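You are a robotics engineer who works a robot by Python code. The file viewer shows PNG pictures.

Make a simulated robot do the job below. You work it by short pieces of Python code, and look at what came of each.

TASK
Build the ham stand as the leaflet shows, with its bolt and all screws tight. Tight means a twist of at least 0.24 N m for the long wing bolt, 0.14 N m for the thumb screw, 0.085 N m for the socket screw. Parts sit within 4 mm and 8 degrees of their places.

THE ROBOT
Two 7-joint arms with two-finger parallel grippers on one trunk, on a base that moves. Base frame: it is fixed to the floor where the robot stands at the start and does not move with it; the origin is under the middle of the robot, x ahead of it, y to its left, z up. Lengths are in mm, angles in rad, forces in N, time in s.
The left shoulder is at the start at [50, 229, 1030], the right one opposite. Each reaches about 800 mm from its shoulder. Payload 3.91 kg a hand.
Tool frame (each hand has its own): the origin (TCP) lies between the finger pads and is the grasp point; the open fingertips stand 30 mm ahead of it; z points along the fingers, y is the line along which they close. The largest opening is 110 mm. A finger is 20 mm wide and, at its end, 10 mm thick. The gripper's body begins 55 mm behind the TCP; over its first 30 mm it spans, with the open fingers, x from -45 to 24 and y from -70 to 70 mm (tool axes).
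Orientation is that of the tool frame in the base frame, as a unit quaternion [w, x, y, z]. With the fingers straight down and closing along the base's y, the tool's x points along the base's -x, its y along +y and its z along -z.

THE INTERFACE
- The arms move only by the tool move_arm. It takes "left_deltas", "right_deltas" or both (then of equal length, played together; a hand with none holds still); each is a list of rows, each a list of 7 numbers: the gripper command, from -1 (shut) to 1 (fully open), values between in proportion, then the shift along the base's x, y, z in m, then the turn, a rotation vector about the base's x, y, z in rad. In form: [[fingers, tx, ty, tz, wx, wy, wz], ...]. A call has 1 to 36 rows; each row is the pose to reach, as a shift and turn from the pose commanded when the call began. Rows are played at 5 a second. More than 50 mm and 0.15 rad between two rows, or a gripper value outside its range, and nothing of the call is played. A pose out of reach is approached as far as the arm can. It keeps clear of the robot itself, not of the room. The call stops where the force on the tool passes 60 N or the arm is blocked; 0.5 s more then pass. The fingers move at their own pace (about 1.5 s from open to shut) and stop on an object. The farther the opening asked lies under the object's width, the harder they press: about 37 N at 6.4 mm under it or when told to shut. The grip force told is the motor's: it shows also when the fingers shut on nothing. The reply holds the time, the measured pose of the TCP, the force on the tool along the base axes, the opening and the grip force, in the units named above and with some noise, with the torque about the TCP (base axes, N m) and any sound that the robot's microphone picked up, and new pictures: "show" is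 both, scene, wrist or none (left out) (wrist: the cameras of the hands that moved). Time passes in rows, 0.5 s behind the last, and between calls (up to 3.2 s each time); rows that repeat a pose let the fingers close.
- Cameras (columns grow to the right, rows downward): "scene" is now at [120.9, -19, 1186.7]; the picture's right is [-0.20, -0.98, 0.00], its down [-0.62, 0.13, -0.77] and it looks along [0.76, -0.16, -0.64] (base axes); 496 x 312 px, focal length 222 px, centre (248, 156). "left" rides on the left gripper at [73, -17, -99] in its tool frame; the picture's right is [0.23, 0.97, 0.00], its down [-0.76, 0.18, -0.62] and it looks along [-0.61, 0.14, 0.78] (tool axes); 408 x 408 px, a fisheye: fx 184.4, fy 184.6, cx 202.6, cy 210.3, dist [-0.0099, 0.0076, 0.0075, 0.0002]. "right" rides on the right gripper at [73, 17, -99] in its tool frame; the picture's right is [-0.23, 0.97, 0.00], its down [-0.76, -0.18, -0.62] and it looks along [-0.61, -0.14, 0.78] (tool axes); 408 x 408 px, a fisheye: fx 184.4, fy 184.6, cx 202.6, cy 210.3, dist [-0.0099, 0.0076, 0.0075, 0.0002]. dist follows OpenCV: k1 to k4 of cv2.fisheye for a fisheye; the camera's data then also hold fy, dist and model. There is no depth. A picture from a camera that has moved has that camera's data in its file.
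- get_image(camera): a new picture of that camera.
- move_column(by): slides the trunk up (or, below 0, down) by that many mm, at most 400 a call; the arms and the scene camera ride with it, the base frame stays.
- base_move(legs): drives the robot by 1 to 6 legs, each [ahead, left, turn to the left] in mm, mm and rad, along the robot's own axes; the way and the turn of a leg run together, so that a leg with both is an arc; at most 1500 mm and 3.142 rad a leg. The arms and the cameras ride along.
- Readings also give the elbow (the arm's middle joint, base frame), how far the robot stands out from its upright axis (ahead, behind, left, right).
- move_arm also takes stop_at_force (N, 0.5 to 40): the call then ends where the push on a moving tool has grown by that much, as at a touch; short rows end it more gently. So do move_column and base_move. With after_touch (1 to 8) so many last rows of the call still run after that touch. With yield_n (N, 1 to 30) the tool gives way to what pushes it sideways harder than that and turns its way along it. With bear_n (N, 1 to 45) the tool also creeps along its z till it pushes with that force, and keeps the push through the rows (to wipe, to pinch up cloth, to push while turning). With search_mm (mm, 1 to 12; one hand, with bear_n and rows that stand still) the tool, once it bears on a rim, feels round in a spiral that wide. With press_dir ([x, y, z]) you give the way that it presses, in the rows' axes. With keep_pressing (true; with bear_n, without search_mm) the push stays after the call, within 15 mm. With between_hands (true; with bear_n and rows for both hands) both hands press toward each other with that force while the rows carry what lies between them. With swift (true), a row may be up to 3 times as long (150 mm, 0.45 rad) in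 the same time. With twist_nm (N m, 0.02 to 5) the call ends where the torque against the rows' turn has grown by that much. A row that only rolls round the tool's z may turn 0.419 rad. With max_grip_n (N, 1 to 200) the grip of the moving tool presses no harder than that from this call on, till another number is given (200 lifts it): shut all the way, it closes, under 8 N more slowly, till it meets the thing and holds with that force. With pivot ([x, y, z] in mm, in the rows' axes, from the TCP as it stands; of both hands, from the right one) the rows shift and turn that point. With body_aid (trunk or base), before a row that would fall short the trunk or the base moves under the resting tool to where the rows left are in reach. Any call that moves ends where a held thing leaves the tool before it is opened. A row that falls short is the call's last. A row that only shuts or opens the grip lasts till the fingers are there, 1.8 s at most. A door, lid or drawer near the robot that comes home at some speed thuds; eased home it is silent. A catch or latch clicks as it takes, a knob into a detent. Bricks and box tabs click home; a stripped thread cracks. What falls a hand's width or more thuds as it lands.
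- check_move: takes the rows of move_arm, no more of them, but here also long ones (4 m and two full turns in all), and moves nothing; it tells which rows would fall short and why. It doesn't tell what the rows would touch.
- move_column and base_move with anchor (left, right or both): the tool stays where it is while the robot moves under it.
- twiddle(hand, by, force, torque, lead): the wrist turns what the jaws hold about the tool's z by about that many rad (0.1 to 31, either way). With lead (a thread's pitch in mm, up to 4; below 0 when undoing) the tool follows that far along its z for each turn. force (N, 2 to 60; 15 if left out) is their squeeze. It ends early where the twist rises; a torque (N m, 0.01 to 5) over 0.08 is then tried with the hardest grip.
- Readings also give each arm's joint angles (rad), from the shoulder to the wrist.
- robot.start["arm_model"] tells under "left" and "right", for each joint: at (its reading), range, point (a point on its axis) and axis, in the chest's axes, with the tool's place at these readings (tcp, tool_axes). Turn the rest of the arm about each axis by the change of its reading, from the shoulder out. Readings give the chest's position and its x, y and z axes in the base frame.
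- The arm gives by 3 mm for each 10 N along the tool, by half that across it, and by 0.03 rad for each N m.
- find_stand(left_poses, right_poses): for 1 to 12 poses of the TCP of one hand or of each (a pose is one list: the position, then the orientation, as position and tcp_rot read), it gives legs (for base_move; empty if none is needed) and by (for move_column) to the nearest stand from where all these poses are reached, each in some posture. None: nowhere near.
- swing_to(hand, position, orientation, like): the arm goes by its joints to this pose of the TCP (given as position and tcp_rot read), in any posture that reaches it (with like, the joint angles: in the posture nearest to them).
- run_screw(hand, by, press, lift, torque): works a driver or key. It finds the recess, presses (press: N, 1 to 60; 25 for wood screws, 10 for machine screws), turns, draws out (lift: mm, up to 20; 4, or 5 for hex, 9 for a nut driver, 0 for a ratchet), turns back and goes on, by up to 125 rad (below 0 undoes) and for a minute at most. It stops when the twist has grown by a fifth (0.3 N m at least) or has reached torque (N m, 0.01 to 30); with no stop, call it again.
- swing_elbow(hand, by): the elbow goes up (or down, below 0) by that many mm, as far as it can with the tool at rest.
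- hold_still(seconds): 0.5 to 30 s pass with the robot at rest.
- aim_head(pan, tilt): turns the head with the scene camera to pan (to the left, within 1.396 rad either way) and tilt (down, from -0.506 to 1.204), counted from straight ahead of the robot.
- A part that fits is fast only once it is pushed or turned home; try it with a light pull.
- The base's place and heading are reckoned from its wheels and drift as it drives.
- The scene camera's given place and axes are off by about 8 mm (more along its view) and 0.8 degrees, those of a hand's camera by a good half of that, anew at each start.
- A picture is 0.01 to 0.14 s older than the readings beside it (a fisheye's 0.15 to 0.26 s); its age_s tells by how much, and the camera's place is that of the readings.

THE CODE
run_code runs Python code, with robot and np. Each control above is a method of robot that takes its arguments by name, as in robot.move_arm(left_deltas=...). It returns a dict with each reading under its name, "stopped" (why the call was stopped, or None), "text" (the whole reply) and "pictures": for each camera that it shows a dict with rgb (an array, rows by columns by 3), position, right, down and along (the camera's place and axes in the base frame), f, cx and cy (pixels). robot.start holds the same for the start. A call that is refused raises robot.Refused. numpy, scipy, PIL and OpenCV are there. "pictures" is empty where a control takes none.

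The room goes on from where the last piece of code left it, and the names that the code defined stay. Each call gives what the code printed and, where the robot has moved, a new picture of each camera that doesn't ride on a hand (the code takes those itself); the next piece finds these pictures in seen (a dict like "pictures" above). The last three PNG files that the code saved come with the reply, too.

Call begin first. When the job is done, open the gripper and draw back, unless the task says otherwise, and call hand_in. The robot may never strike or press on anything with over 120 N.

Request:
begin()

```text
The code runs in /workdir/runs/start0.
t: 0.0
left_position: [440.4, 162.4, 1007.7]
left_tcp_rot: [0.0, -0.001, 1.0, 0.0]
left_ft_force: [-0.2, 0.9, -0.8]
left_wrist_torque: [0.0, -0.01, -0.03]
left_opening: 110.1
left_gripper_force: 0.0
left_joint angles: [1.798, 0.667, -1.333, 1.712, -1.33, 1.913, -2.032]
left_elbow: [297.8, 406.8, 1091.8]
right_position: [395.5, -130.2, 1137.3]
right_tcp_rot: [0.0, -0.001, 1.0, 0.0]
right_ft_force: [0.0, 0.4, -0.1]
right_wrist_torque: [-0.02, 0.02, 0.04]
right_opening: 110.0
right_gripper_force: 0.1
right_joint angles: [2.175, 0.536, -1.421, 1.539, -1.018, 2.011, -1.97]
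right_elbow: [278.3, -368.4, 1188.8]
trunk travel left (down, up): [-250.0, 253.0]
robot x, y, heading: [0.4, -1.0, -0.001]
stands out: [487.0, 295.0, 473.0, 436.0]
chest position: [-1.1, 0.7, 1029.5]
chest axes: [[1.0, 0.0, 0.0], [0.0, 1.0, 0.0], [0.0, 0.0, 1.0]]
head pan, tilt: [-0.204, 0.689]
at 0 s; pictures: scene
```

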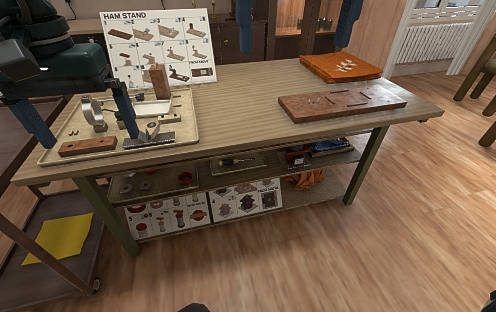

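```python
import numpy as np, cv2, json
from PIL import Image
print(robot.start.keys())
for k,v in robot.start.items():
    if k not in ('pictures','text'): print(k, v)
def save(p,name,s=2,crop=None):
    im=p['rgb'] if isinstance(p,dict) else p
    if crop: im=im[crop[1]:crop[3],crop[0]:crop[2]]
    im=cv2.resize(im,None,fx=s,fy=s,interpolation=cv2.INTER_CUBIC)
    Image.fromarray(im).save(name)
r=robot.get_image(camera='scene'); print(r.keys()); print({k:v for k,v in r['pictures']['scene'].items() if k!='rgb'})
save(r['pictures']['scene'],'s.png',3)
r=robot.get_image(camera='left'); save(r['pictures']['left'],'l.png',2); print({k:v for k,v in r['pictures']['left'].items() if k!='rgb'})
r=robot.get_image(camera='right'); save(r['pictures']['right'],'r.png',2)
```

```text
dict_keys(['stopped', 'text', 't', 'left_position', 'left_tcp_rot', 'left_ft_force', 'left_wrist_torque', 'left_opening', 'left_gripper_force', 'left_joint angles', 'left_elbow', 'right_position', 'right_tcp_rot', 'right_ft_force', 'right_wrist_torque', 'right_opening', 'right_gripper_force', 'right_joint angles', 'right_elbow', 'trunk travel left (down, up)', 'robot x, y, heading', 'stands out', 'chest position', 'chest axes', 'head pan, tilt', 'pictures', 'arm_model'])
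stopped None
t 0.0
left_position [440.4, 162.4, 1007.7]
left_tcp_rot [0.0, -0.001, 1.0, 0.0]
left_ft_force [-0.2, 0.9, -0.8]
left_wrist_torque [0.0, -0.01, -0.03]
left_opening 110.1
left_gripper_force 0.0
left_joint angles [1.798, 0.667, -1.333, 1.712, -1.33, 1.913, -2.032]
left_elbow [297.8, 406.8, 1091.8]
right_position [395.5, -130.2, 1137.3]
right_tcp_rot [0.0, -0.001, 1.0, 0.0]
right_ft_force [0.0, 0.4, -0.1]
right_wrist_torque [-0.02, 0.02, 0.04]
right_opening 110.0
right_gripper_force 0.1
right_joint angles [2.175, 0.536, -1.421, 1.539, -1.018, 2.011, -1.97]
right_elbow [278.3, -368.4, 1188.8]
trunk travel left (down, up) [-250.0, 253.0]
robot x, y, heading [0.4, -1.0, -0.001]
stands out [487.0, 295.0, 473.0, 436.0]
chest position [-1.1, 0.7, 1029.5]
chest axes [[1.0, 0.0, 0.0], [0.0, 1.0, 0.0], [0.0, 0.0, 1.0]]
head pan, tilt [-0.204, 0.689]
arm_model {'left': {'at': [1.79769, 0.66689, -1.33396, 1.7113, -1.32924, 1.91288, -2.03226], 'range': [[-1.15192, 2.96706], [-0.40143, 2.56563], [-2.56563, 2.56563], [0.03491, 2.51327], [-2.86234, 2.86234], [-2.00713, 2.00713], [-3.00197, 3.00197]], 'point': [[50.0, 164.6, 0.0], [50.0, 229.0, 0.0], [121.2, 286.5, 16.4], [298.0, 405.5, 62.1], [355.0, 334.6, 98.8], [440.8, 162.7, 167.3], [440.9, 162.7, 112.3]], 'axis': [[0.0, -1.0, 0.0], [-0.2249, 0.0, 0.9744], [-0.7657, -0.6185, -0.1767], [0.3601, -0.1844, -0.9145], [-0.4205, 0.843, -0.3356], [0.8947, 0.4466, 0.0007], [-0.0007, -0.0003, 1.0]], 'slides': [False, False, False, False, False, False, False], 'tcp': [440.9, 162.7, -22.7], 'tool_axes': [[-1.0, -0.0015, -0.0007], [-0.0015, 1.0, 0.0003], [0.0007, 0.0003, -1.0]]}, 'right': {'at': [2.17503, 0.53564, -1.42, 1.53955, -1.01735, 2.00992, -1.96978], 'range': [[-1.15192, 2.96706], [-0.40143, 2.56563], [-2.56563, 2.56563], [0.03491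, 2.51327], [-2.86234, 2.86234], [-2.00713, 2.00713], [-3.00197, 3.00197]], 'point': [[50.0, -164.6, 0.0], [50.0, -229.0, 0.0], [115.8, -276.5, 45.4], [276.0, -370.2, 159.7], [323.7, -300.9, 210.0], [395.5, -130.8, 296.8], [395.5, -130.8, 241.8]], 'axis': [[0.0, -1.0, 0.0], [0.5681, 0.0, -0.8229], [0.7077, -0.5104, 0.4886], [-0.6248, -0.1292, 0.77], [0.3519, 0.8338, 0.4254], [-0.9214, 0.3887, 0.0002], [-0.0001, 0.0003, -1.0]], 'slides': [False, False, False, False, False, False, False], 'tcp': [395.5, -130.8, 106.8], 'tool_axes': [[-1.0, 0.0002, 0.0001], [0.0002, 1.0, 0.0003], [-0.0001, 0.0003, -1.0]]}}
dict_keys(['stopped', 'text', 'taken', 'pictures'])
{'position': array([ 120.9,  -19. , 1186.7]), 'right': array([-0.2025, -0.9793,  0.    ]), 'down': array([-0.6227,  0.1288, -0.7718]), 'along': array([ 0.7558, -0.1563, -0.6359]), 'f': 222.2, 'cx': 248.0, 'cy': 156.0, 'age_s': 0.047}
{'position': array([ 367.4,  146.8, 1106.9]), 'right': array([-2.270e-01,  9.739e-01, -7.000e-04]), 'down': array([0.7614, 0.1779, 0.6235]), 'along': array([ 0.6073,  0.1409, -0.7819]), 'f': 184.4, 'cx': 202.6, 'cy': 210.3, 'fy': 184.6, 'dist': array([-0.0099,  0.0076,  0.0075,  0.0002]), 'model': 'fisheye', 'age_s': 0.231}
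at 0 s; pictures: s.png, l.png, r.png
```

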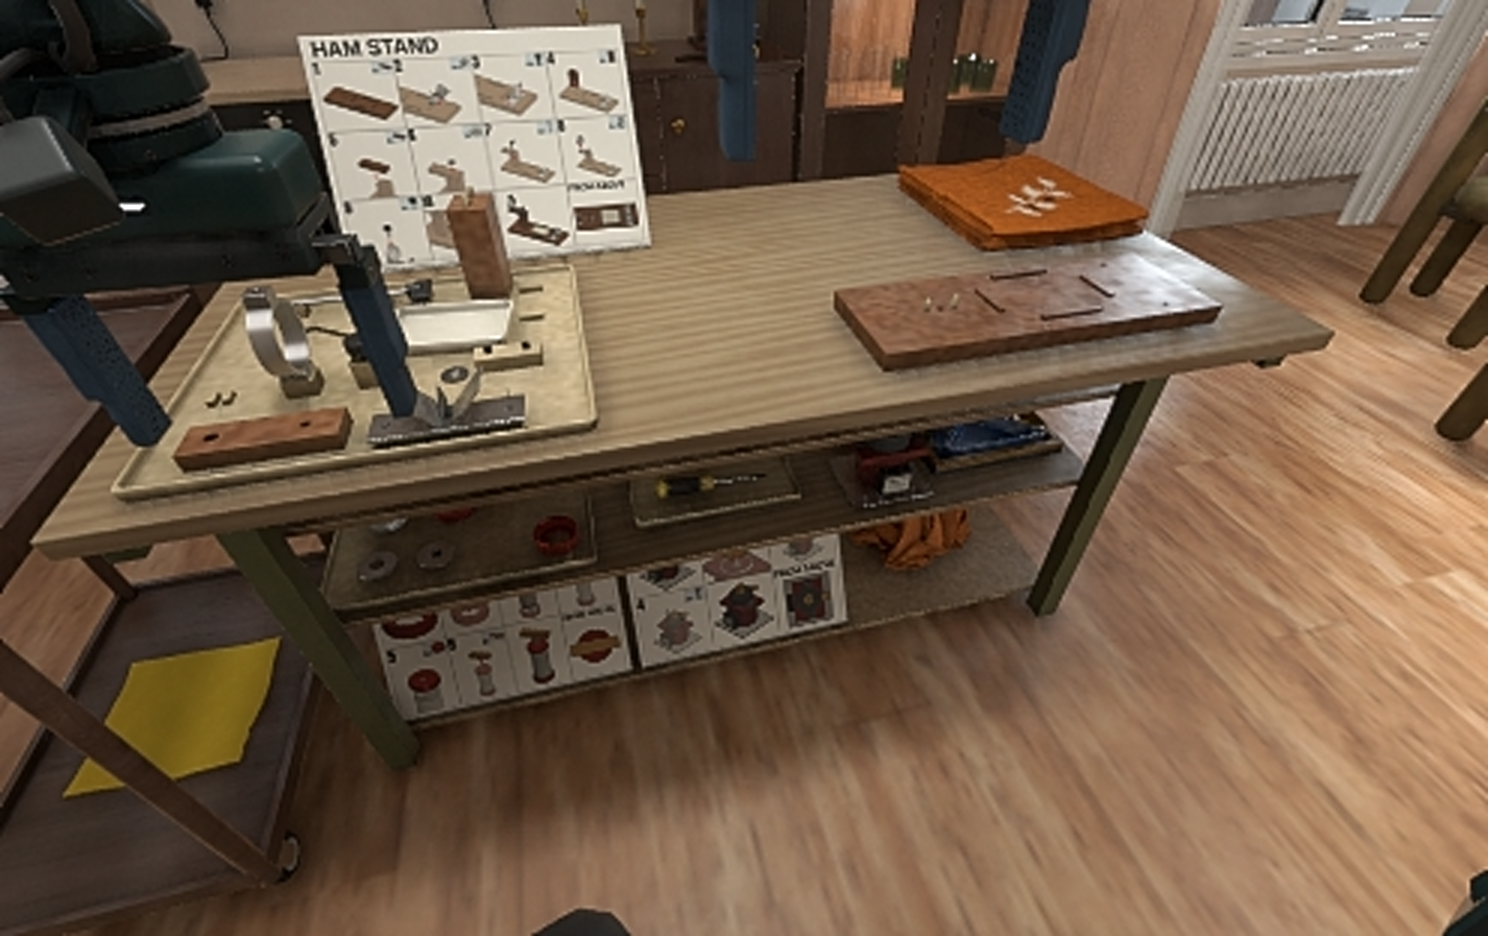

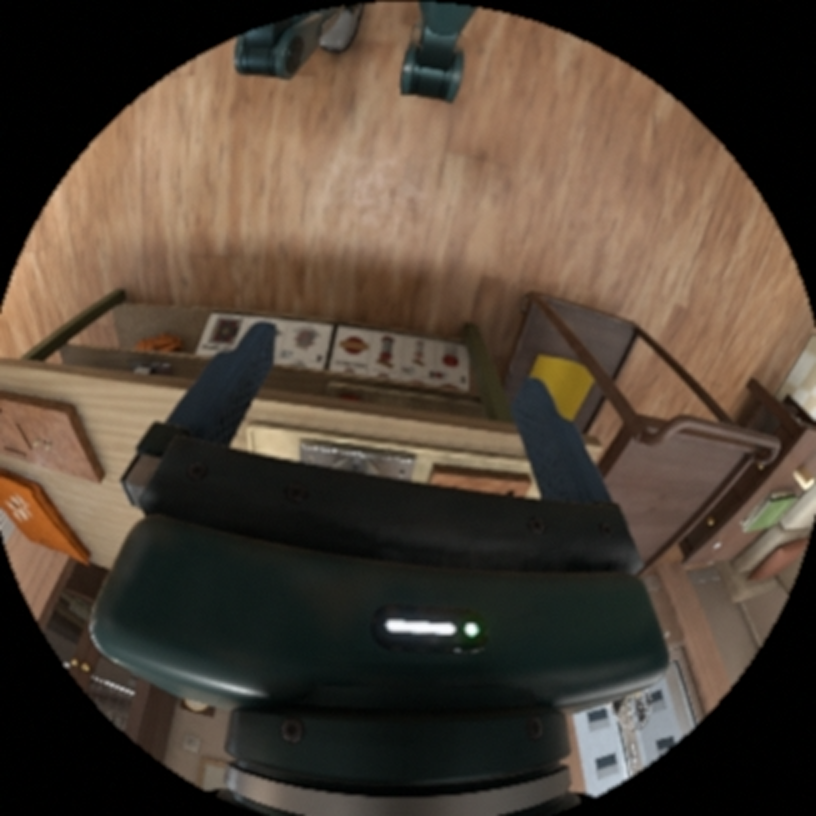

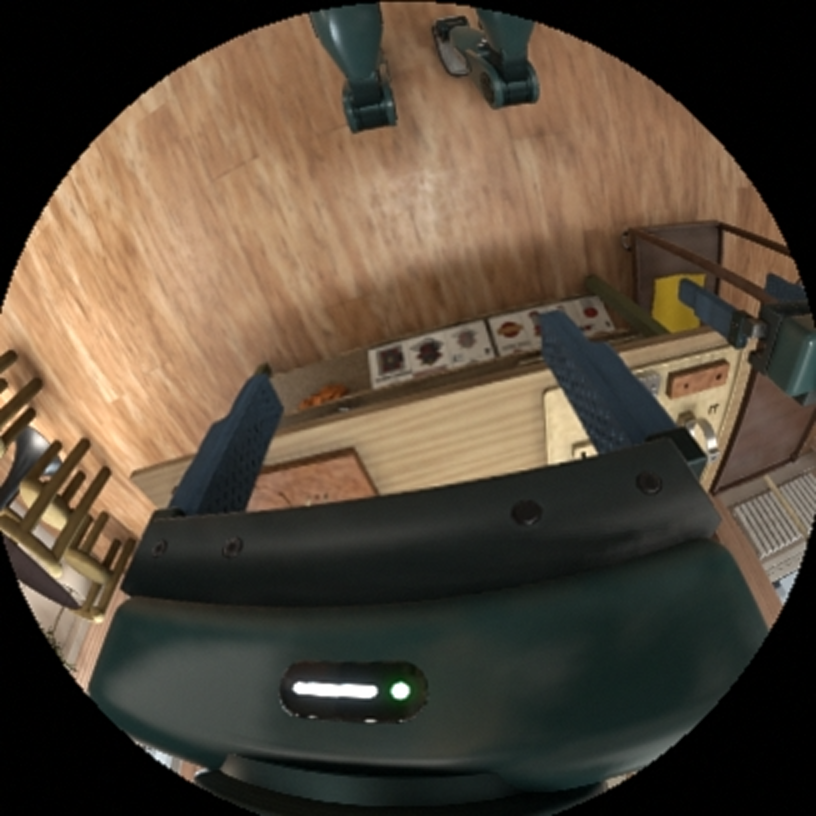

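```python
from scipy.spatial.transform import Rotation as Rot
np.set_printoptions(precision=2,suppress=True,linewidth=150)
def camR(p): return np.array([p['right'],p['down'],p['along']],float).T
def ray(p,u,v):
    if p.get('model')=='fisheye':
        x=(u-p['cx'])/p['f']; y=(v-p['cy'])/p['fy']; td=np.hypot(x,y); k=p['dist']; th=td
        for i in range(10):
            f=th*(1+k[0]*th**2+k[1]*th**4+k[2]*th**6+k[3]*th**8)-td
            d=1+3*k[0]*th**2+5*k[1]*th**4+7*k[2]*th**6+9*k[3]*th**8
            th-=f/d
        s=np.sin(th)/max(td,1e-9); d=np.array([x*s,y*s,np.cos(th)])
    else:
        d=np.array([(u-p['cx'])/p['f'],(v-p['cy'])/p['f'],1.]); d/=np.linalg.norm(d)
    return np.array(p['position'],float),camR(p)@d
def proj(p,X):
    X=np.asarray(X,float); c=(X-np.array(p['position']))@camR(p)
    if p.get('model')=='fisheye':
        r=np.hypot(c[...,0],c[...,1]); th=np.arctan2(r,c[...,2]); k=p['dist']
        td=th*(1+k[0]*th**2+k[1]*th**4+k[2]*th**6+k[3]*th**8); s=td/np.maximum(r,1e-9)
        return np.stack([p['cx']+p['f']*c[...,0]*s,p['cy']+p['fy']*c[...,1]*s],-1)
    return np.stack([p['cx']+p['f']*c[...,0]/c[...,2],p['cy']+p['f']*c[...,1]/c[...,2]],-1)
def onz(p,u,v,z):
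    o,d=ray(p,u,v); return o+d*(z-o[2])/d[2]
def tri(rays):
    A=np.zeros((3,3)); b=np.zeros(3)
    for o,d in rays:
        M=np.eye(3)-np.outer(d,d); A+=M; b+=M@o
    X=np.linalg.solve(A,b)
    return X,[round(float(np.linalg.norm(np.cross(X-o,d))),1) for o,d in rays]
def pic(c): return robot.get_image(camera=c)['pictures'][c]
S=pic('scene');L=pic('left');Rr=pic('right')
print(tri([ray(S,885/3,368/3),ray(L,103/2,475/2)]))
print(tri([ray(S,885/3,355/3),ray(L,65/2,402/2),ray(Rr,353/2,448/2)]))
print(tri([ray(S,597/3,425/3),ray(L,248/2,427/2),ray(Rr,545/2,390/2)]))
print(tri([ray(S,1333/3,335/3),ray(Rr,132/2,472/2)]))
```

```text
(array([1023.77, -441.6 ,  639.3 ]), [29.4, 29.4])
(array([ 682.15, -280.21,  820.29]), [18.4, 16.2, 2.8])
(array([653.48,  21.72, 805.65]), [11.2, 7.6, 6.1])
(array([ 643.09, -783.92,  825.83]), [10.5, 10.5])
at 0 s; pictures: none, as the robot has not moved
```

```python
ST=dict(robot.start)
GR={'left':1.0,'right':1.0}
def upd(r):
    for k,v in r.items():
        if k not in('pictures','text'): ST[k]=v
    return r
def q2R(q): return Rot.from_quat([q[1],q[2],q[3],q[0]]).as_matrix()
def R2q(R):
    q=Rot.from_matrix(R).as_quat(); return [float(q[3]),float(q[0]),float(q[1]),float(q[2])]
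def P(h): return np.array(ST[h+'_position'],float)
def RR(h): return q2R(ST[h+'_tcp_rot'])
def rv(v): return Rot.from_rotvec(v).as_matrix()
RD=np.diag([-1.,1,-1])
def Rdown(yaw=0,pitch=0,roll=0):
    # yaw about base z (deg); pitch>0: fingers lean forward (away from camera side)
    return rv([0,0,np.radians(yaw)])@rv([0,-np.radians(pitch),0])@rv([np.radians(roll),0,0])@RD
def g_of(mm): return float(np.clip(mm/55.-1,-1,1))
def rows_to(h,pos=None,R=None,g=None,step=30,astep=0.12,hold=0,n=None):
    p0=P(h);R0=RR(h)
    d=np.zeros(3) if pos is None else np.array(pos,float)-p0
    w=np.zeros(3) if R is None else Rot.from_matrix(R@R0.T).as_rotvec()
    if g is None: g=GR[h]
    if n is None: n=int(max(1,np.ceil(np.linalg.norm(d)/step),np.ceil(np.linalg.norm(w)/astep)))
    rows=[[g]+list(d*(i+1)/n/1000)+list(w*(i+1)/n) for i in range(n)]
    rows+= [rows[-1]]*hold
    return [[float(x) for x in r] for r in rows]
def rep(h,r=None):
    R=RR(h)
    print(h,'p',P(h),'z',R[:,2].round(3).tolist(),'y',R[:,1].round(3).tolist(),'F',ST[h+'_ft_force'],'T',ST[h+'_wrist_torque'],'open',ST[h+'_opening'],'gf',ST[h+'_gripper_force'],'t',ST['t'], ('STOP: '+str(r['stopped'])) if r and r.get('stopped') else '')
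    if r:
        for line in r['text'].split('\n'):
            if not any(line.startswith(k) for k in ('t:','left_','right_','trunk travel','robot x','stands out','chest ','head pan')) and line.strip(): print('   |',line)
def go(h,pos=None,R=None,g=None,step=30,astep=0.12,hold=0,quiet=False,n=None,**kw):
    rows=rows_to(h,pos,R,g,step,astep,hold,n)
    if len(rows)>36:
        m=rows[29]
        r=upd(robot.move_arm(**{h+'_deltas':rows[:30]},**kw)); GR[h]=rows[0][0]
        if r['stopped']: rep(h,r); return r
        return go(h,pos,R,g,step,astep,hold,quiet,**kw)
    r=upd(robot.move_arm(**{h+'_deltas':rows},**kw)); GR[h]=rows[0][0]
    if not quiet or r['stopped']: rep(h,r)
    return r
def rel(h,d=(0,0,0),w=(0,0,0),**kw):
    return go(h,P(h)+np.array(d,float),rv(w)@RR(h),**kw)
def chk(h,pos,R):
    r=robot.check_move(**{h+'_deltas':rows_to(h,pos,R,step=100,astep=0.4)}); print(r['text'])
r=go('left',[440,200,1120],RD)
r=upd(robot.base_move(legs=[[200,0,0]])); print(r['text'])
r=upd(robot.aim_head(pan=0.15,tilt=0.55)); save(r['pictures']['scene'],'s.png',3)
```

```text
left p [ 441.   200.3 1118.9] z [0.0, 0.0, -1.0] y [-0.002, 1.0, 0.0] F [0.2, -0.1, -0.2] T [-0.05, 0.0, 0.0] open 110.1 gf 0.1 t 1.3 
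   | left joints allow a turn about the tool's z of: [0.698, -5.585]
t: 3.1
left_position: [643.5, 200.6, 1119.1]
left_tcp_rot: [0.0, 0.0, 1.0, 0.0]
left_ft_force: [0.8, -0.5, 0.2]
left_wrist_torque: [0.01, 0.01, -0.01]
left_opening: 110.1
left_gripper_force: 0.1
left_joint angles: [2.264, 0.656, -1.679, 1.463, -1.044, 1.936, -2.264]
left_elbow: [452.3, 401.2, 1190.9]
right_position: [596.6, -131.3, 1137.2]
right_tcp_rot: [0.0, 0.0, 1.0, 0.0]
right_ft_force: [0.0, 1.0, -0.6]
right_wrist_torque: [0.02, 0.01, -0.04]
right_opening: 110.0
right_gripper_force: 0.0
right_joint angles: [2.176, 0.534, -1.419, 1.538, -1.018, 2.011, -1.97]
right_elbow: [478.8, -368.6, 1191.6]
trunk travel left (down, up): [-249.0, 254.0]
robot x, y, heading: [202.3, -2.5, 0.001]
stands out: [489.0, 295.0, 468.0, 436.0]
chest position: [201.6, 1.9, 1029.3]
chest axes: [[1.0, -0.0016, -0.0003], [0.0016, 1.0, 0.0], [0.0003, 0.0, 1.0]]
head pan, tilt: [-0.204, 0.689]
at 4 s; pictures: scene, s.png
```

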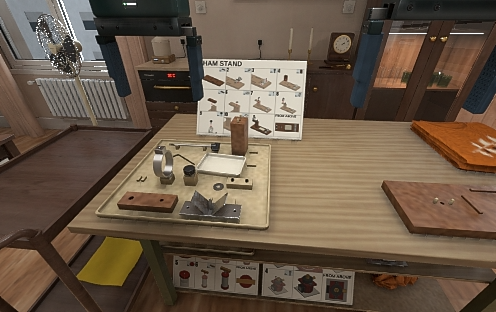

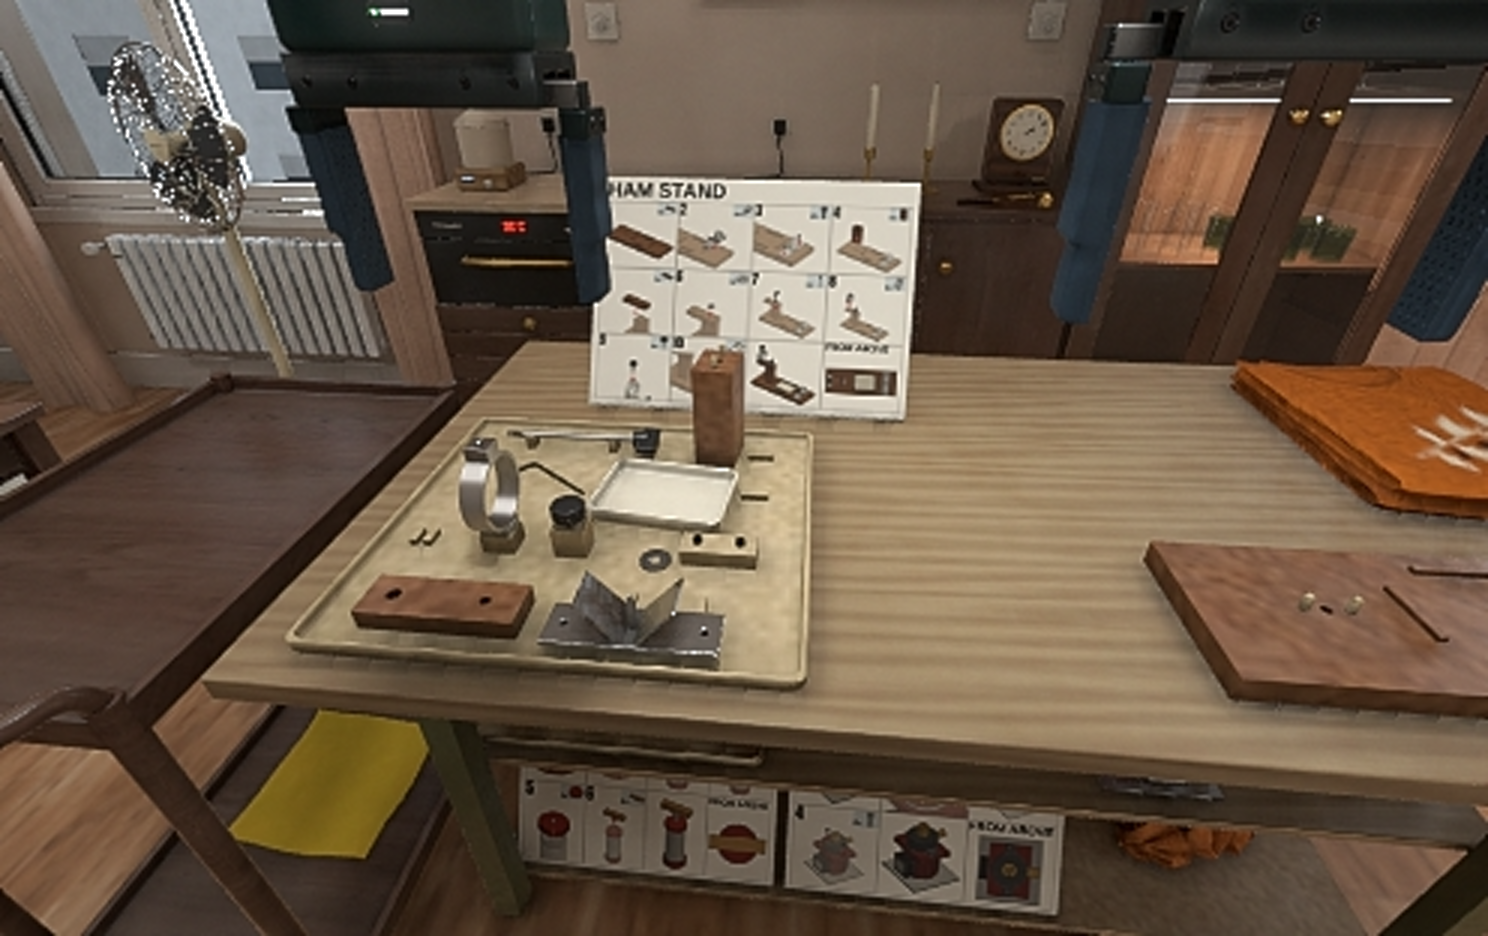

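```python
S2=seen['scene']
print('leaf TR',tri([ray(S,622/3,25/3),ray(S2,921/3,183/3)]))
print('leaf BR',tri([ray(S,651/3,245/3),ray(S2,906/3,419/3)]))
print('tray FR',tri([ray(S,597/3,425/3),ray(S2,806/3,683/3)]))
print('tray FL',tri([ray(S,112/3,492/3),ray(S2,287/3,640/3)]))
print('table FL',tri([ray(S,32/3,542/3),ray(S2,204/3,682/3)]))
print('post top',tri([ray(S,470/3,198/3),ray(S2,718/3,358/3)]))
print('board FL bottom',tri([ray(S,885/3,368/3),ray(S2,1228/3,698/3)]))
for n,uv in dict(lbl=(588,404),lbr=(906,419),tfl=(204,682),tbl=(527,342)).items(): print(n,onz(S2,uv[0]/3,uv[1]/3,815))
chk('left',[880,200,1130],Rdown(0,50))
chk('left',[950,200,1100],Rdown(0,70))
```

```text
leaf TR (array([1354.54,  -82.  , 1057.38]), [3.7, 3.7])
leaf BR (array([1125.5 ,  -80.8 ,  802.81]), [2.3, 2.3])
tray FR (array([678.52,  17.36, 797.33]), [2.3, 2.3])
tray FL (array([651.3 , 427.99, 806.77]), [1.6, 1.6])
table FL (array([615.71, 477.36, 791.2 ]), [0.7, 0.7])
post top (array([977.27, 136.48, 932.57]), [3.1, 3.1])
board FL bottom (array([ 707.93, -292.84,  803.93]), [6.3, 6.3])
lbl [1079.88  334.31  815.  ]
lbr [1097.98  -75.84  815.  ]
tfl [598.76 451.19 815.  ]
tbl [1281.98  508.93  815.  ]
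every row is in reach
every row is in reach
at 4 s; pictures: scene
```

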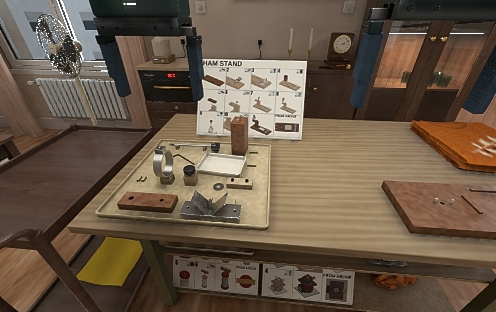

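```python
def pinview(p,target,fov=60,size=1000,up=(0,0,1)):
    o=np.array(p['position']); a=np.array(target,float)-o; a/=np.linalg.norm(a)
    r_=np.cross(a,np.array(up,float)); r_/=np.linalg.norm(r_); d=np.cross(a,r_)
    f=size/2/np.tan(np.radians(fov/2))
    u,v=np.meshgrid(np.arange(size)-size/2,np.arange(size)-size/2)
    X=o+100*(a[None,None]+u[...,None]/f*r_+v[...,None]/f*d)
    m=proj(p,X).astype(np.float32)
    im=cv2.remap(p['rgb'],m[...,0],m[...,1],cv2.INTER_CUBIC)
    return dict(rgb=im,position=o,right=r_,down=d,along=a,f=f,cx=size/2,cy=size/2)
def sv(im,name): Image.fromarray(im['rgb'] if isinstance(im,dict) else im).save(name)
r=go('left',[960,200,1100],Rdown(0,60))
L=pic('left'); save(L,'l.png',2)
sv(pinview(L,[1200,150,930],90),'v.png')
```

```text
left p [ 958.9  196.7 1100.6] z [0.867, 0.001, -0.498] y [0.001, 1.0, 0.003] F [0.0, 0.0, -1.1] T [0.02, 0.03, 0.02] open 110.1 gf 0.1 t 7.2 
   | left joints allow a turn about the tool's z of: [0.524, -5.585]
at 7 s; pictures: scene, l.png, v.png
```

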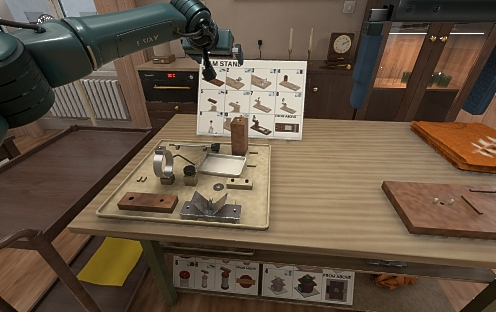

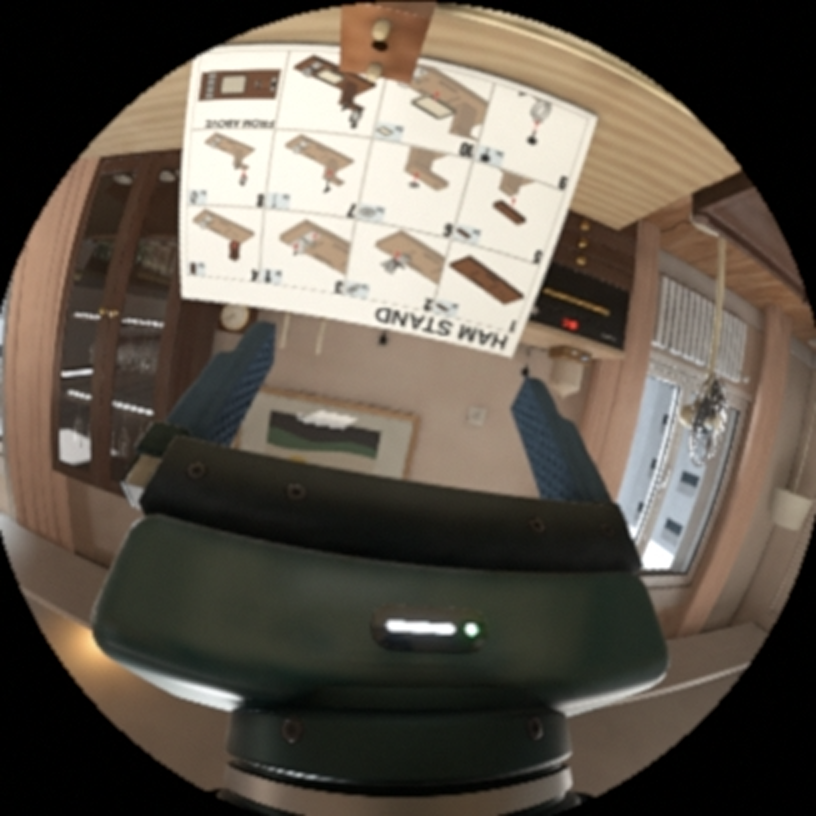

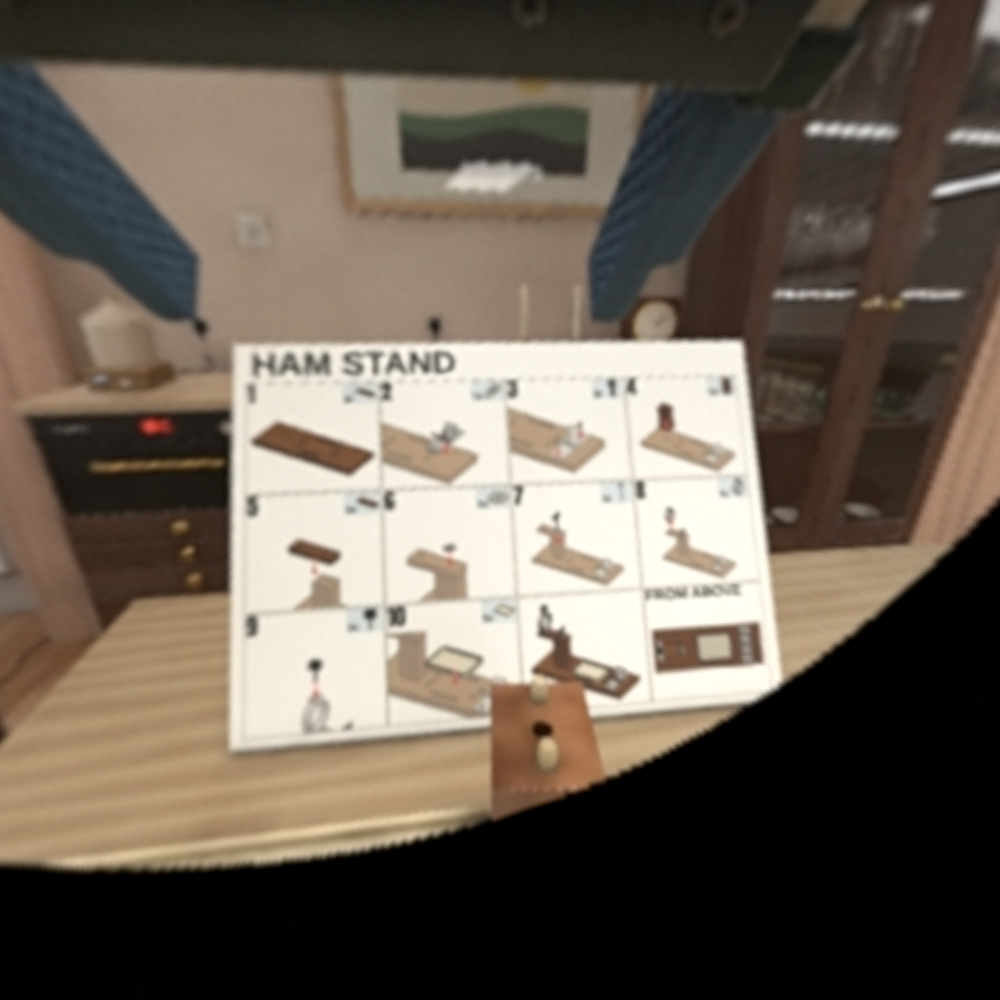

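```python
V=pinview(L,[1200,150,930],90)
TR=tri([ray(V,744,340),ray(S2,921/3,183/3),ray(S,622/3,25/3)]);print(TR)
TL=tri([ray(V,232,344),ray(S,298/3,37/3)]);print(TL)
BL=tri([ray(V,230,750),ray(S2,588/3,404/3)]);print(BL)
print(tri([ray(V,541,730),ray(S2,718/3,358/3)]))
print(L['position'])
r=go('left',[700,380,1150],Rdown(0,0))
for y in (250,100,0):
    chk('right',[1080,y,1090],Rdown(0,40))
```

```text
(array([1289.76,  -77.85, 1057.2 ]), [16.1, 6.4, 10.5])
(array([1203.14,  329.99, 1061.09]), [11.1, 11.1])
(array([1082.41,  334.58,  813.25]), [0.9, 0.9])
(array([985.8 , 147.05, 924.56]), [6.5, 6.5])
[ 836.7  181.7 1085.7]
left p [ 700.1  383.1 1146.4] z [-0.0, -0.006, -1.0] y [0.002, 1.0, -0.006] F [-0.3, -0.4, 0.6] T [-0.02, -0.02, -0.02] open 110.1 gf 0.1 t 9.9 
   | left joints allow a turn about the tool's z of: [0.0, -6.109]
right hand would fall short: row 3, 4, 5, 6, 7 (row 3: joint 2 at its end (1 is at the shoulder); short by 19.0 mm and 0.017 rad; no clear posture reaches the last pose from here; it does with the base 212.0 mm ahead and 212.0 to the left and the trunk moved by 150.0; with body_aid the robot looks for a place from which the rows are in reach)
right hand would fall short: row 3, 4, 5, 6 (row 3: the arm is stretched; short by 19.0 mm and 0.017 rad; no clear posture reaches the last pose from here; it does with the base 300.0 mm ahead and 0.0 to the left; with body_aid the robot looks for a place from which the rows are in reach)
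right hand would fall short: row 4, 5, 6 (row 4: the arm is stretched; short by 77.0 mm and 0.105 rad; no clear posture reaches the last pose from here; it does with the base 200.0 mm ahead and 0.0 to the left and the trunk moved by 150.0; with body_aid the robot looks for a place from which the rows are in reach)
at 10 s; pictures: scene
```

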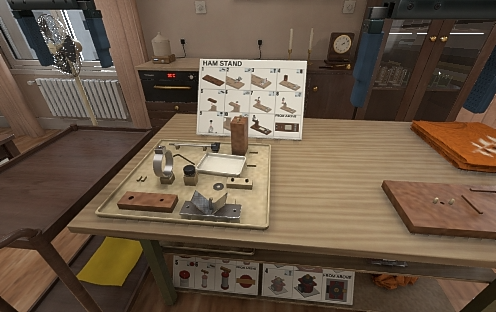

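```python
r=go('right',[560,-200,1100],Rdown(0,-35))
Rr=pic('right'); save(Rr,'r.png',2)
sv(pinview(Rr,[450,0,400],100,up=(1,0,0)),'v.png')
print(ST['stands out'])
```

```text
right p [ 560.9 -200.3 1101.3] z [-0.574, 0.0, -0.819] y [0.0, 1.0, 0.0] F [-0.1, 0.4, -0.1] T [0.04, 0.0, -0.02] open 110.0 gf 0.0 t 11.6 
   | right joints allow a turn about the tool's z of: [5.585, -0.524]
[542.0, 295.0, 482.0, 435.0]
at 12 s; pictures: scene, r.png, v.png
```

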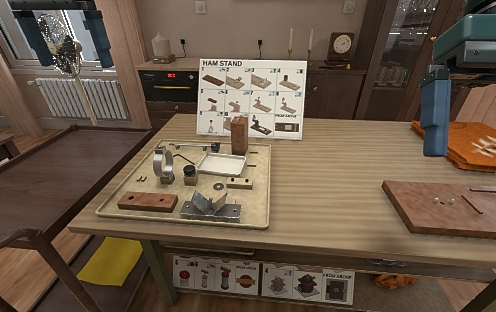

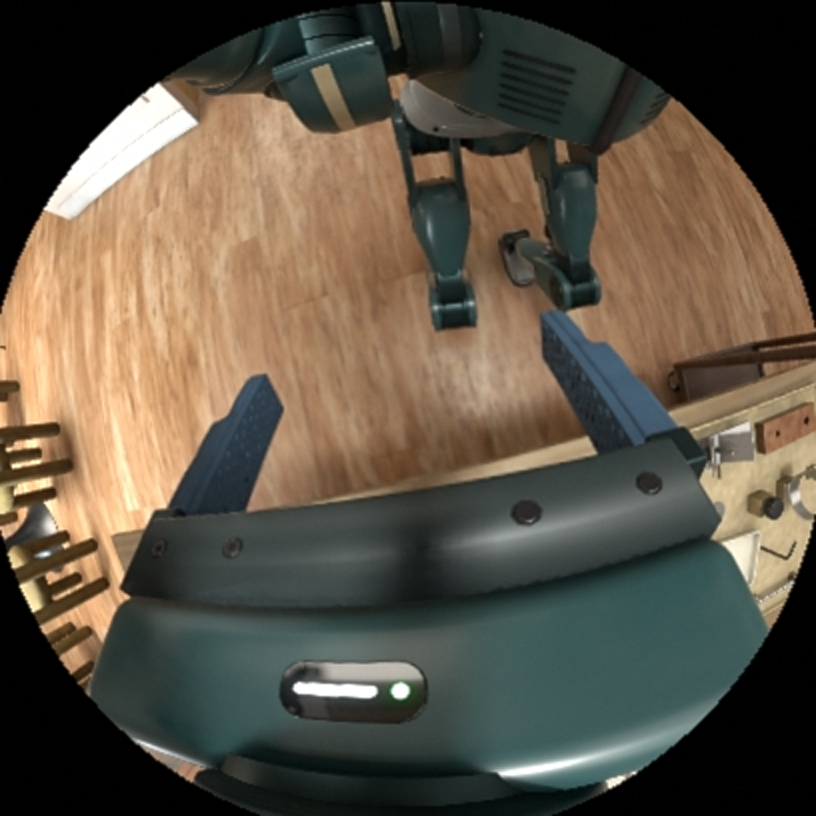

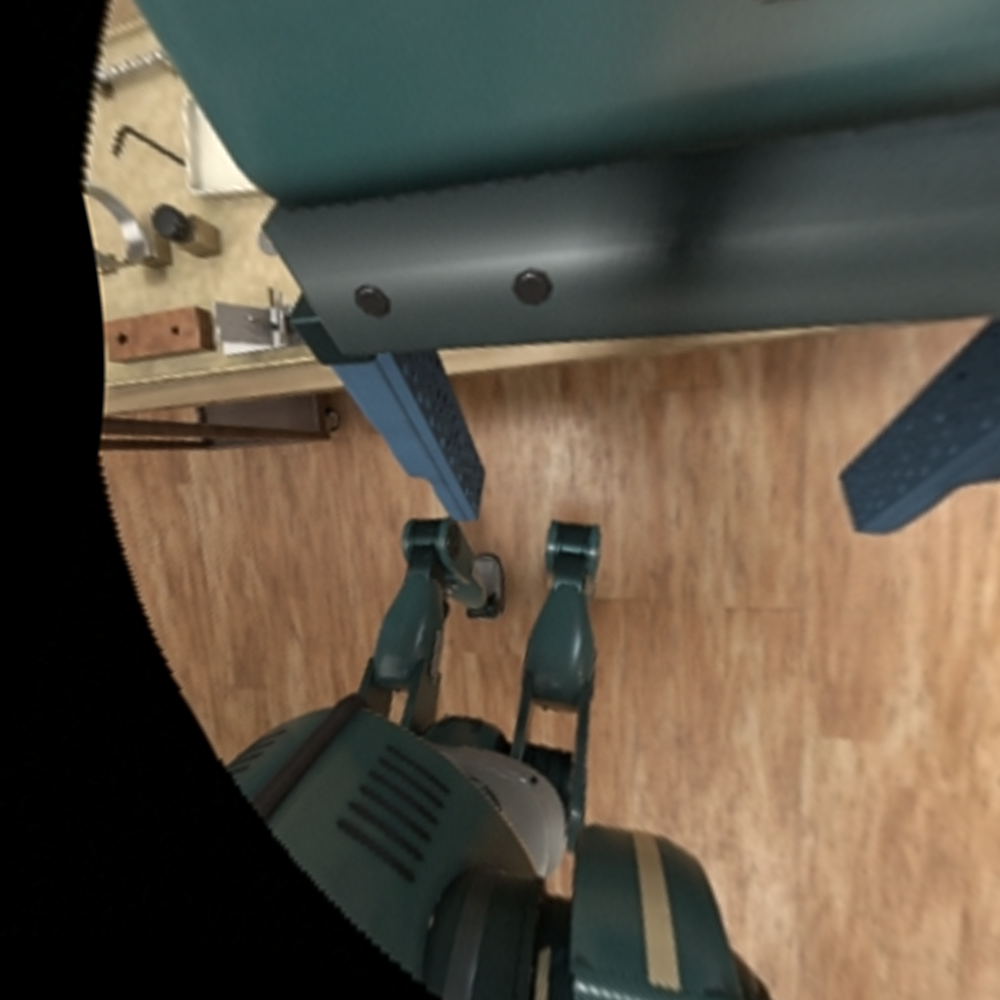

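```python
R0=robot.start['pictures'] if 'right' in robot.start['pictures'] else None
Rn=Rr
r=go('right',[560,-50,1100],Rdown(0,-35)); Rm=pic('right'); save(Rm,'r.png',2)
r=go('right',[560,-200,1150],RD)
r=upd(robot.move_column(by=120)); print(r['text'])
```

```text
right p [ 559.3  -51.1 1099.7] z [-0.574, -0.001, -0.819] y [0.001, 1.0, -0.003] F [-0.3, 0.0, 1.1] T [-0.03, 0.0, 0.03] open 110.0 gf 0.1 t 13.4 
   | right joints allow a turn about the tool's z of: [5.411, -1.047]
right p [ 561.7 -196.5 1148.3] z [0.006, -0.002, -1.0] y [-0.004, 1.0, -0.002] F [-0.5, 0.1, 0.3] T [0.0, -0.01, -0.01] open 110.0 gf 0.1 t 15.1 
   | right joints allow a turn about the tool's z of: [5.411, -0.873]
t: 17.1
left_position: [700.3, 383.0, 1266.3]
left_tcp_rot: [0.0, 0.0, 1.0, -0.002]
left_ft_force: [0.0, 0.7, -0.6]
left_wrist_torque: [0.0, -0.01, -0.01]
left_opening: 110.1
left_gripper_force: 0.1
left_joint angles: [2.37, 0.691, -2.012, 0.906, -1.152, 2.016, -2.967]
left_elbow: [434.0, 410.6, 1316.6]
right_position: [562.2, -198.5, 1267.6]
right_tcp_rot: [0.001, -0.001, 1.0, -0.001]
right_ft_force: [0.3, 0.2, 0.7]
right_wrist_torque: [0.01, 0.0, -0.01]
right_opening: 110.0
right_gripper_force: 0.0
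right_joint angles: [2.698, 0.682, -2.044, 1.669, -0.724, 1.815, -2.264]
right_elbow: [369.3, -409.6, 1370.9]
trunk travel left (down, up): [-369.0, 134.0]
robot x, y, heading: [203.1, -1.9, -0.002]
stands out: [542.0, 295.0, 481.0, 483.0]
chest position: [202.6, 0.7, 1148.0]
chest axes: [[1.0, -0.0016, -0.0002], [0.0016, 1.0, 0.0001], [0.0002, -0.0001, 1.0]]
head pan, tilt: [0.15, 0.548]
at 17 s; pictures: scene, r.png
```

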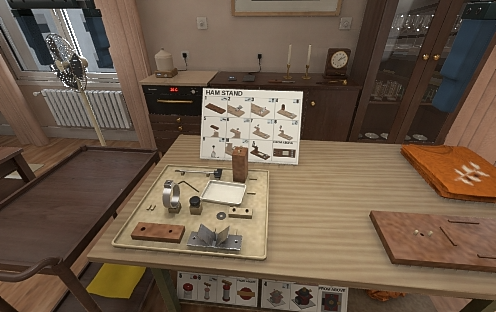

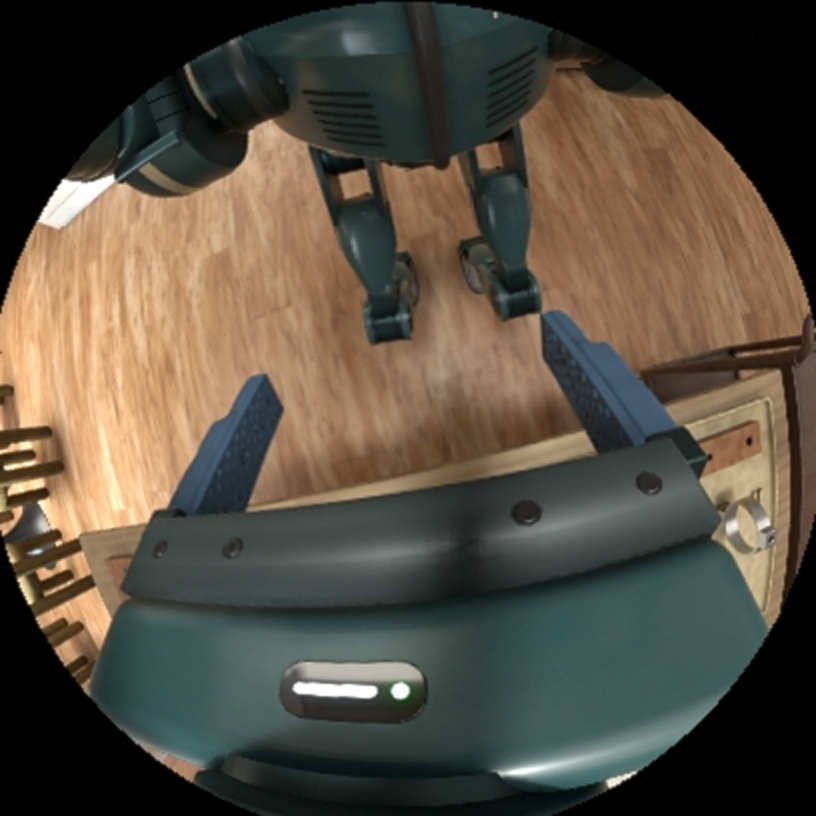

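```python
print('knee R',tri([ray(Rn,455/2,329/2),ray(Rm,390/2,342/2)]))
print('knee L',tri([ray(Rn,582/2,307/2),ray(Rm,519/2,317/2)]))
print('belly',tri([ray(Rn,598/2,152/2),ray(Rm,442/2,166/2)]))
S3=seen['scene']
print('table FL',tri([ray(S,32/3,542/3),ray(S2,204/3,682/3),ray(S3,87.5,257.5)]))
```

```text
knee R (array([ 413.4 , -151.02,  411.52]), [0.5, 0.5])
knee L (array([419.25, 133.57, 457.98]), [0.7, 0.7])
belly (array([359.22,  -1.31, 943.8 ]), [0.2, 0.2])
table FL (array([619.33, 481.78, 787.78]), [1.3, 1.4, 0.6])
at 17 s; pictures: none, as the robot has not moved
```

```python
def base_to(x,y,hd=0,**kw):
    bx,by,bh=ST['robot x, y, heading']
    d=np.array([x-bx,y-by]); c,s=np.cos(bh),np.sin(bh)
    r=upd(robot.base_move(legs=[[float(c*d[0]+s*d[1]),float(-s*d[0]+c*d[1]),float(hd-bh)]],**kw))
    print('base',ST['robot x, y, heading'],r['stopped'])
    for line in r['text'].split('\n'):
        if not any(line.startswith(k) for k in ('t:','left_','right_','trunk travel','robot x','stands out','chest ','head pan')) and line.strip(): print('   |',line)
    return r
r=go('left',[560,300,1230],RD)
base_to(385,170)
chk('right',[1100,0,1100],Rdown(0,45))
chk('right',[1100,250,1100],Rdown(0,45))
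```

```text
left p [ 558.9  300.3 1228.5] z [0.002, 0.002, -1.0] y [-0.002, 1.0, 0.002] F [0.7, 0.2, 0.5] T [0.0, 0.01, -0.03] open 110.1 gf 0.2 t 18.8 
   | left joints allow a turn about the tool's z of: [0.698, -5.411]
base [384.8, 168.1, 0.004] None
every row is in reach
right hand would fall short: row 5 (row 5: joint 2 at its end (1 is at the shoulder); short by 16.0 mm and 0.017 rad; no clear posture reaches the last pose from here; it does with the base 100.0 mm ahead and 0.0 to the left; it does with the tool turned by [0.262, -0.367, 0.262] rad about the base axes; with body_aid the robot looks for a place from which the rows are in reach)
at 21 s; pictures: scene
```

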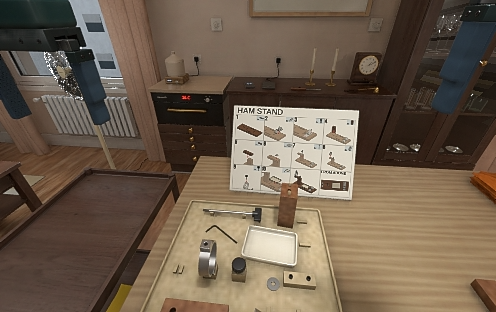

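```python
S4=seen['scene']; save(S4,'s.png',3)
print('TR',tri([ray(S2,921/3,183/3),ray(S3,303.5,92),ray(S4,360.5,110.5)]))
print('TL',tri([ray(S,298/3,37/3),ray(S3,202.5,89.5),ray(S4,234.5,105.5)]))
print('BR',tri([ray(S2,906/3,419/3),ray(S3,298,164.5),ray(S4,351,200)]))
print('BL',tri([ray(S2,588/3,404/3),ray(S3,200,158.5),ray(S4,229,190)]))
r=go('right',[1090,20,1150],Rdown(0,40))
Rr=pic('right'); save(Rr,'r.png',2)
sv(pinview(Rr,[1170,50,950],90),'v.png')
```

```text
TR (array([1257.58,  -73.07, 1067.29]), [1.2, 0.8, 0.9])
TL (array([1239.16,  343.2 , 1067.64]), [2.9, 2.8, 0.5])
BR (array([1125.21,  -77.24,  800.02]), [2.2, 1.7, 3.4])
BL (array([1112.4 ,  346.35,  798.55]), [1.7, 2.0, 1.3])
right p [1088.7   19.4 1149. ] z [0.645, 0.001, -0.765] y [-0.002, 1.0, -0.001] F [1.1, 0.1, -0.2] T [-0.02, 0.02, 0.01] open 110.0 gf 0.1 t 24.0 
   | right joints allow a turn about the tool's z of: [5.585, -0.524]
at 24 s; pictures: scene, s.png, r.png, v.png
```

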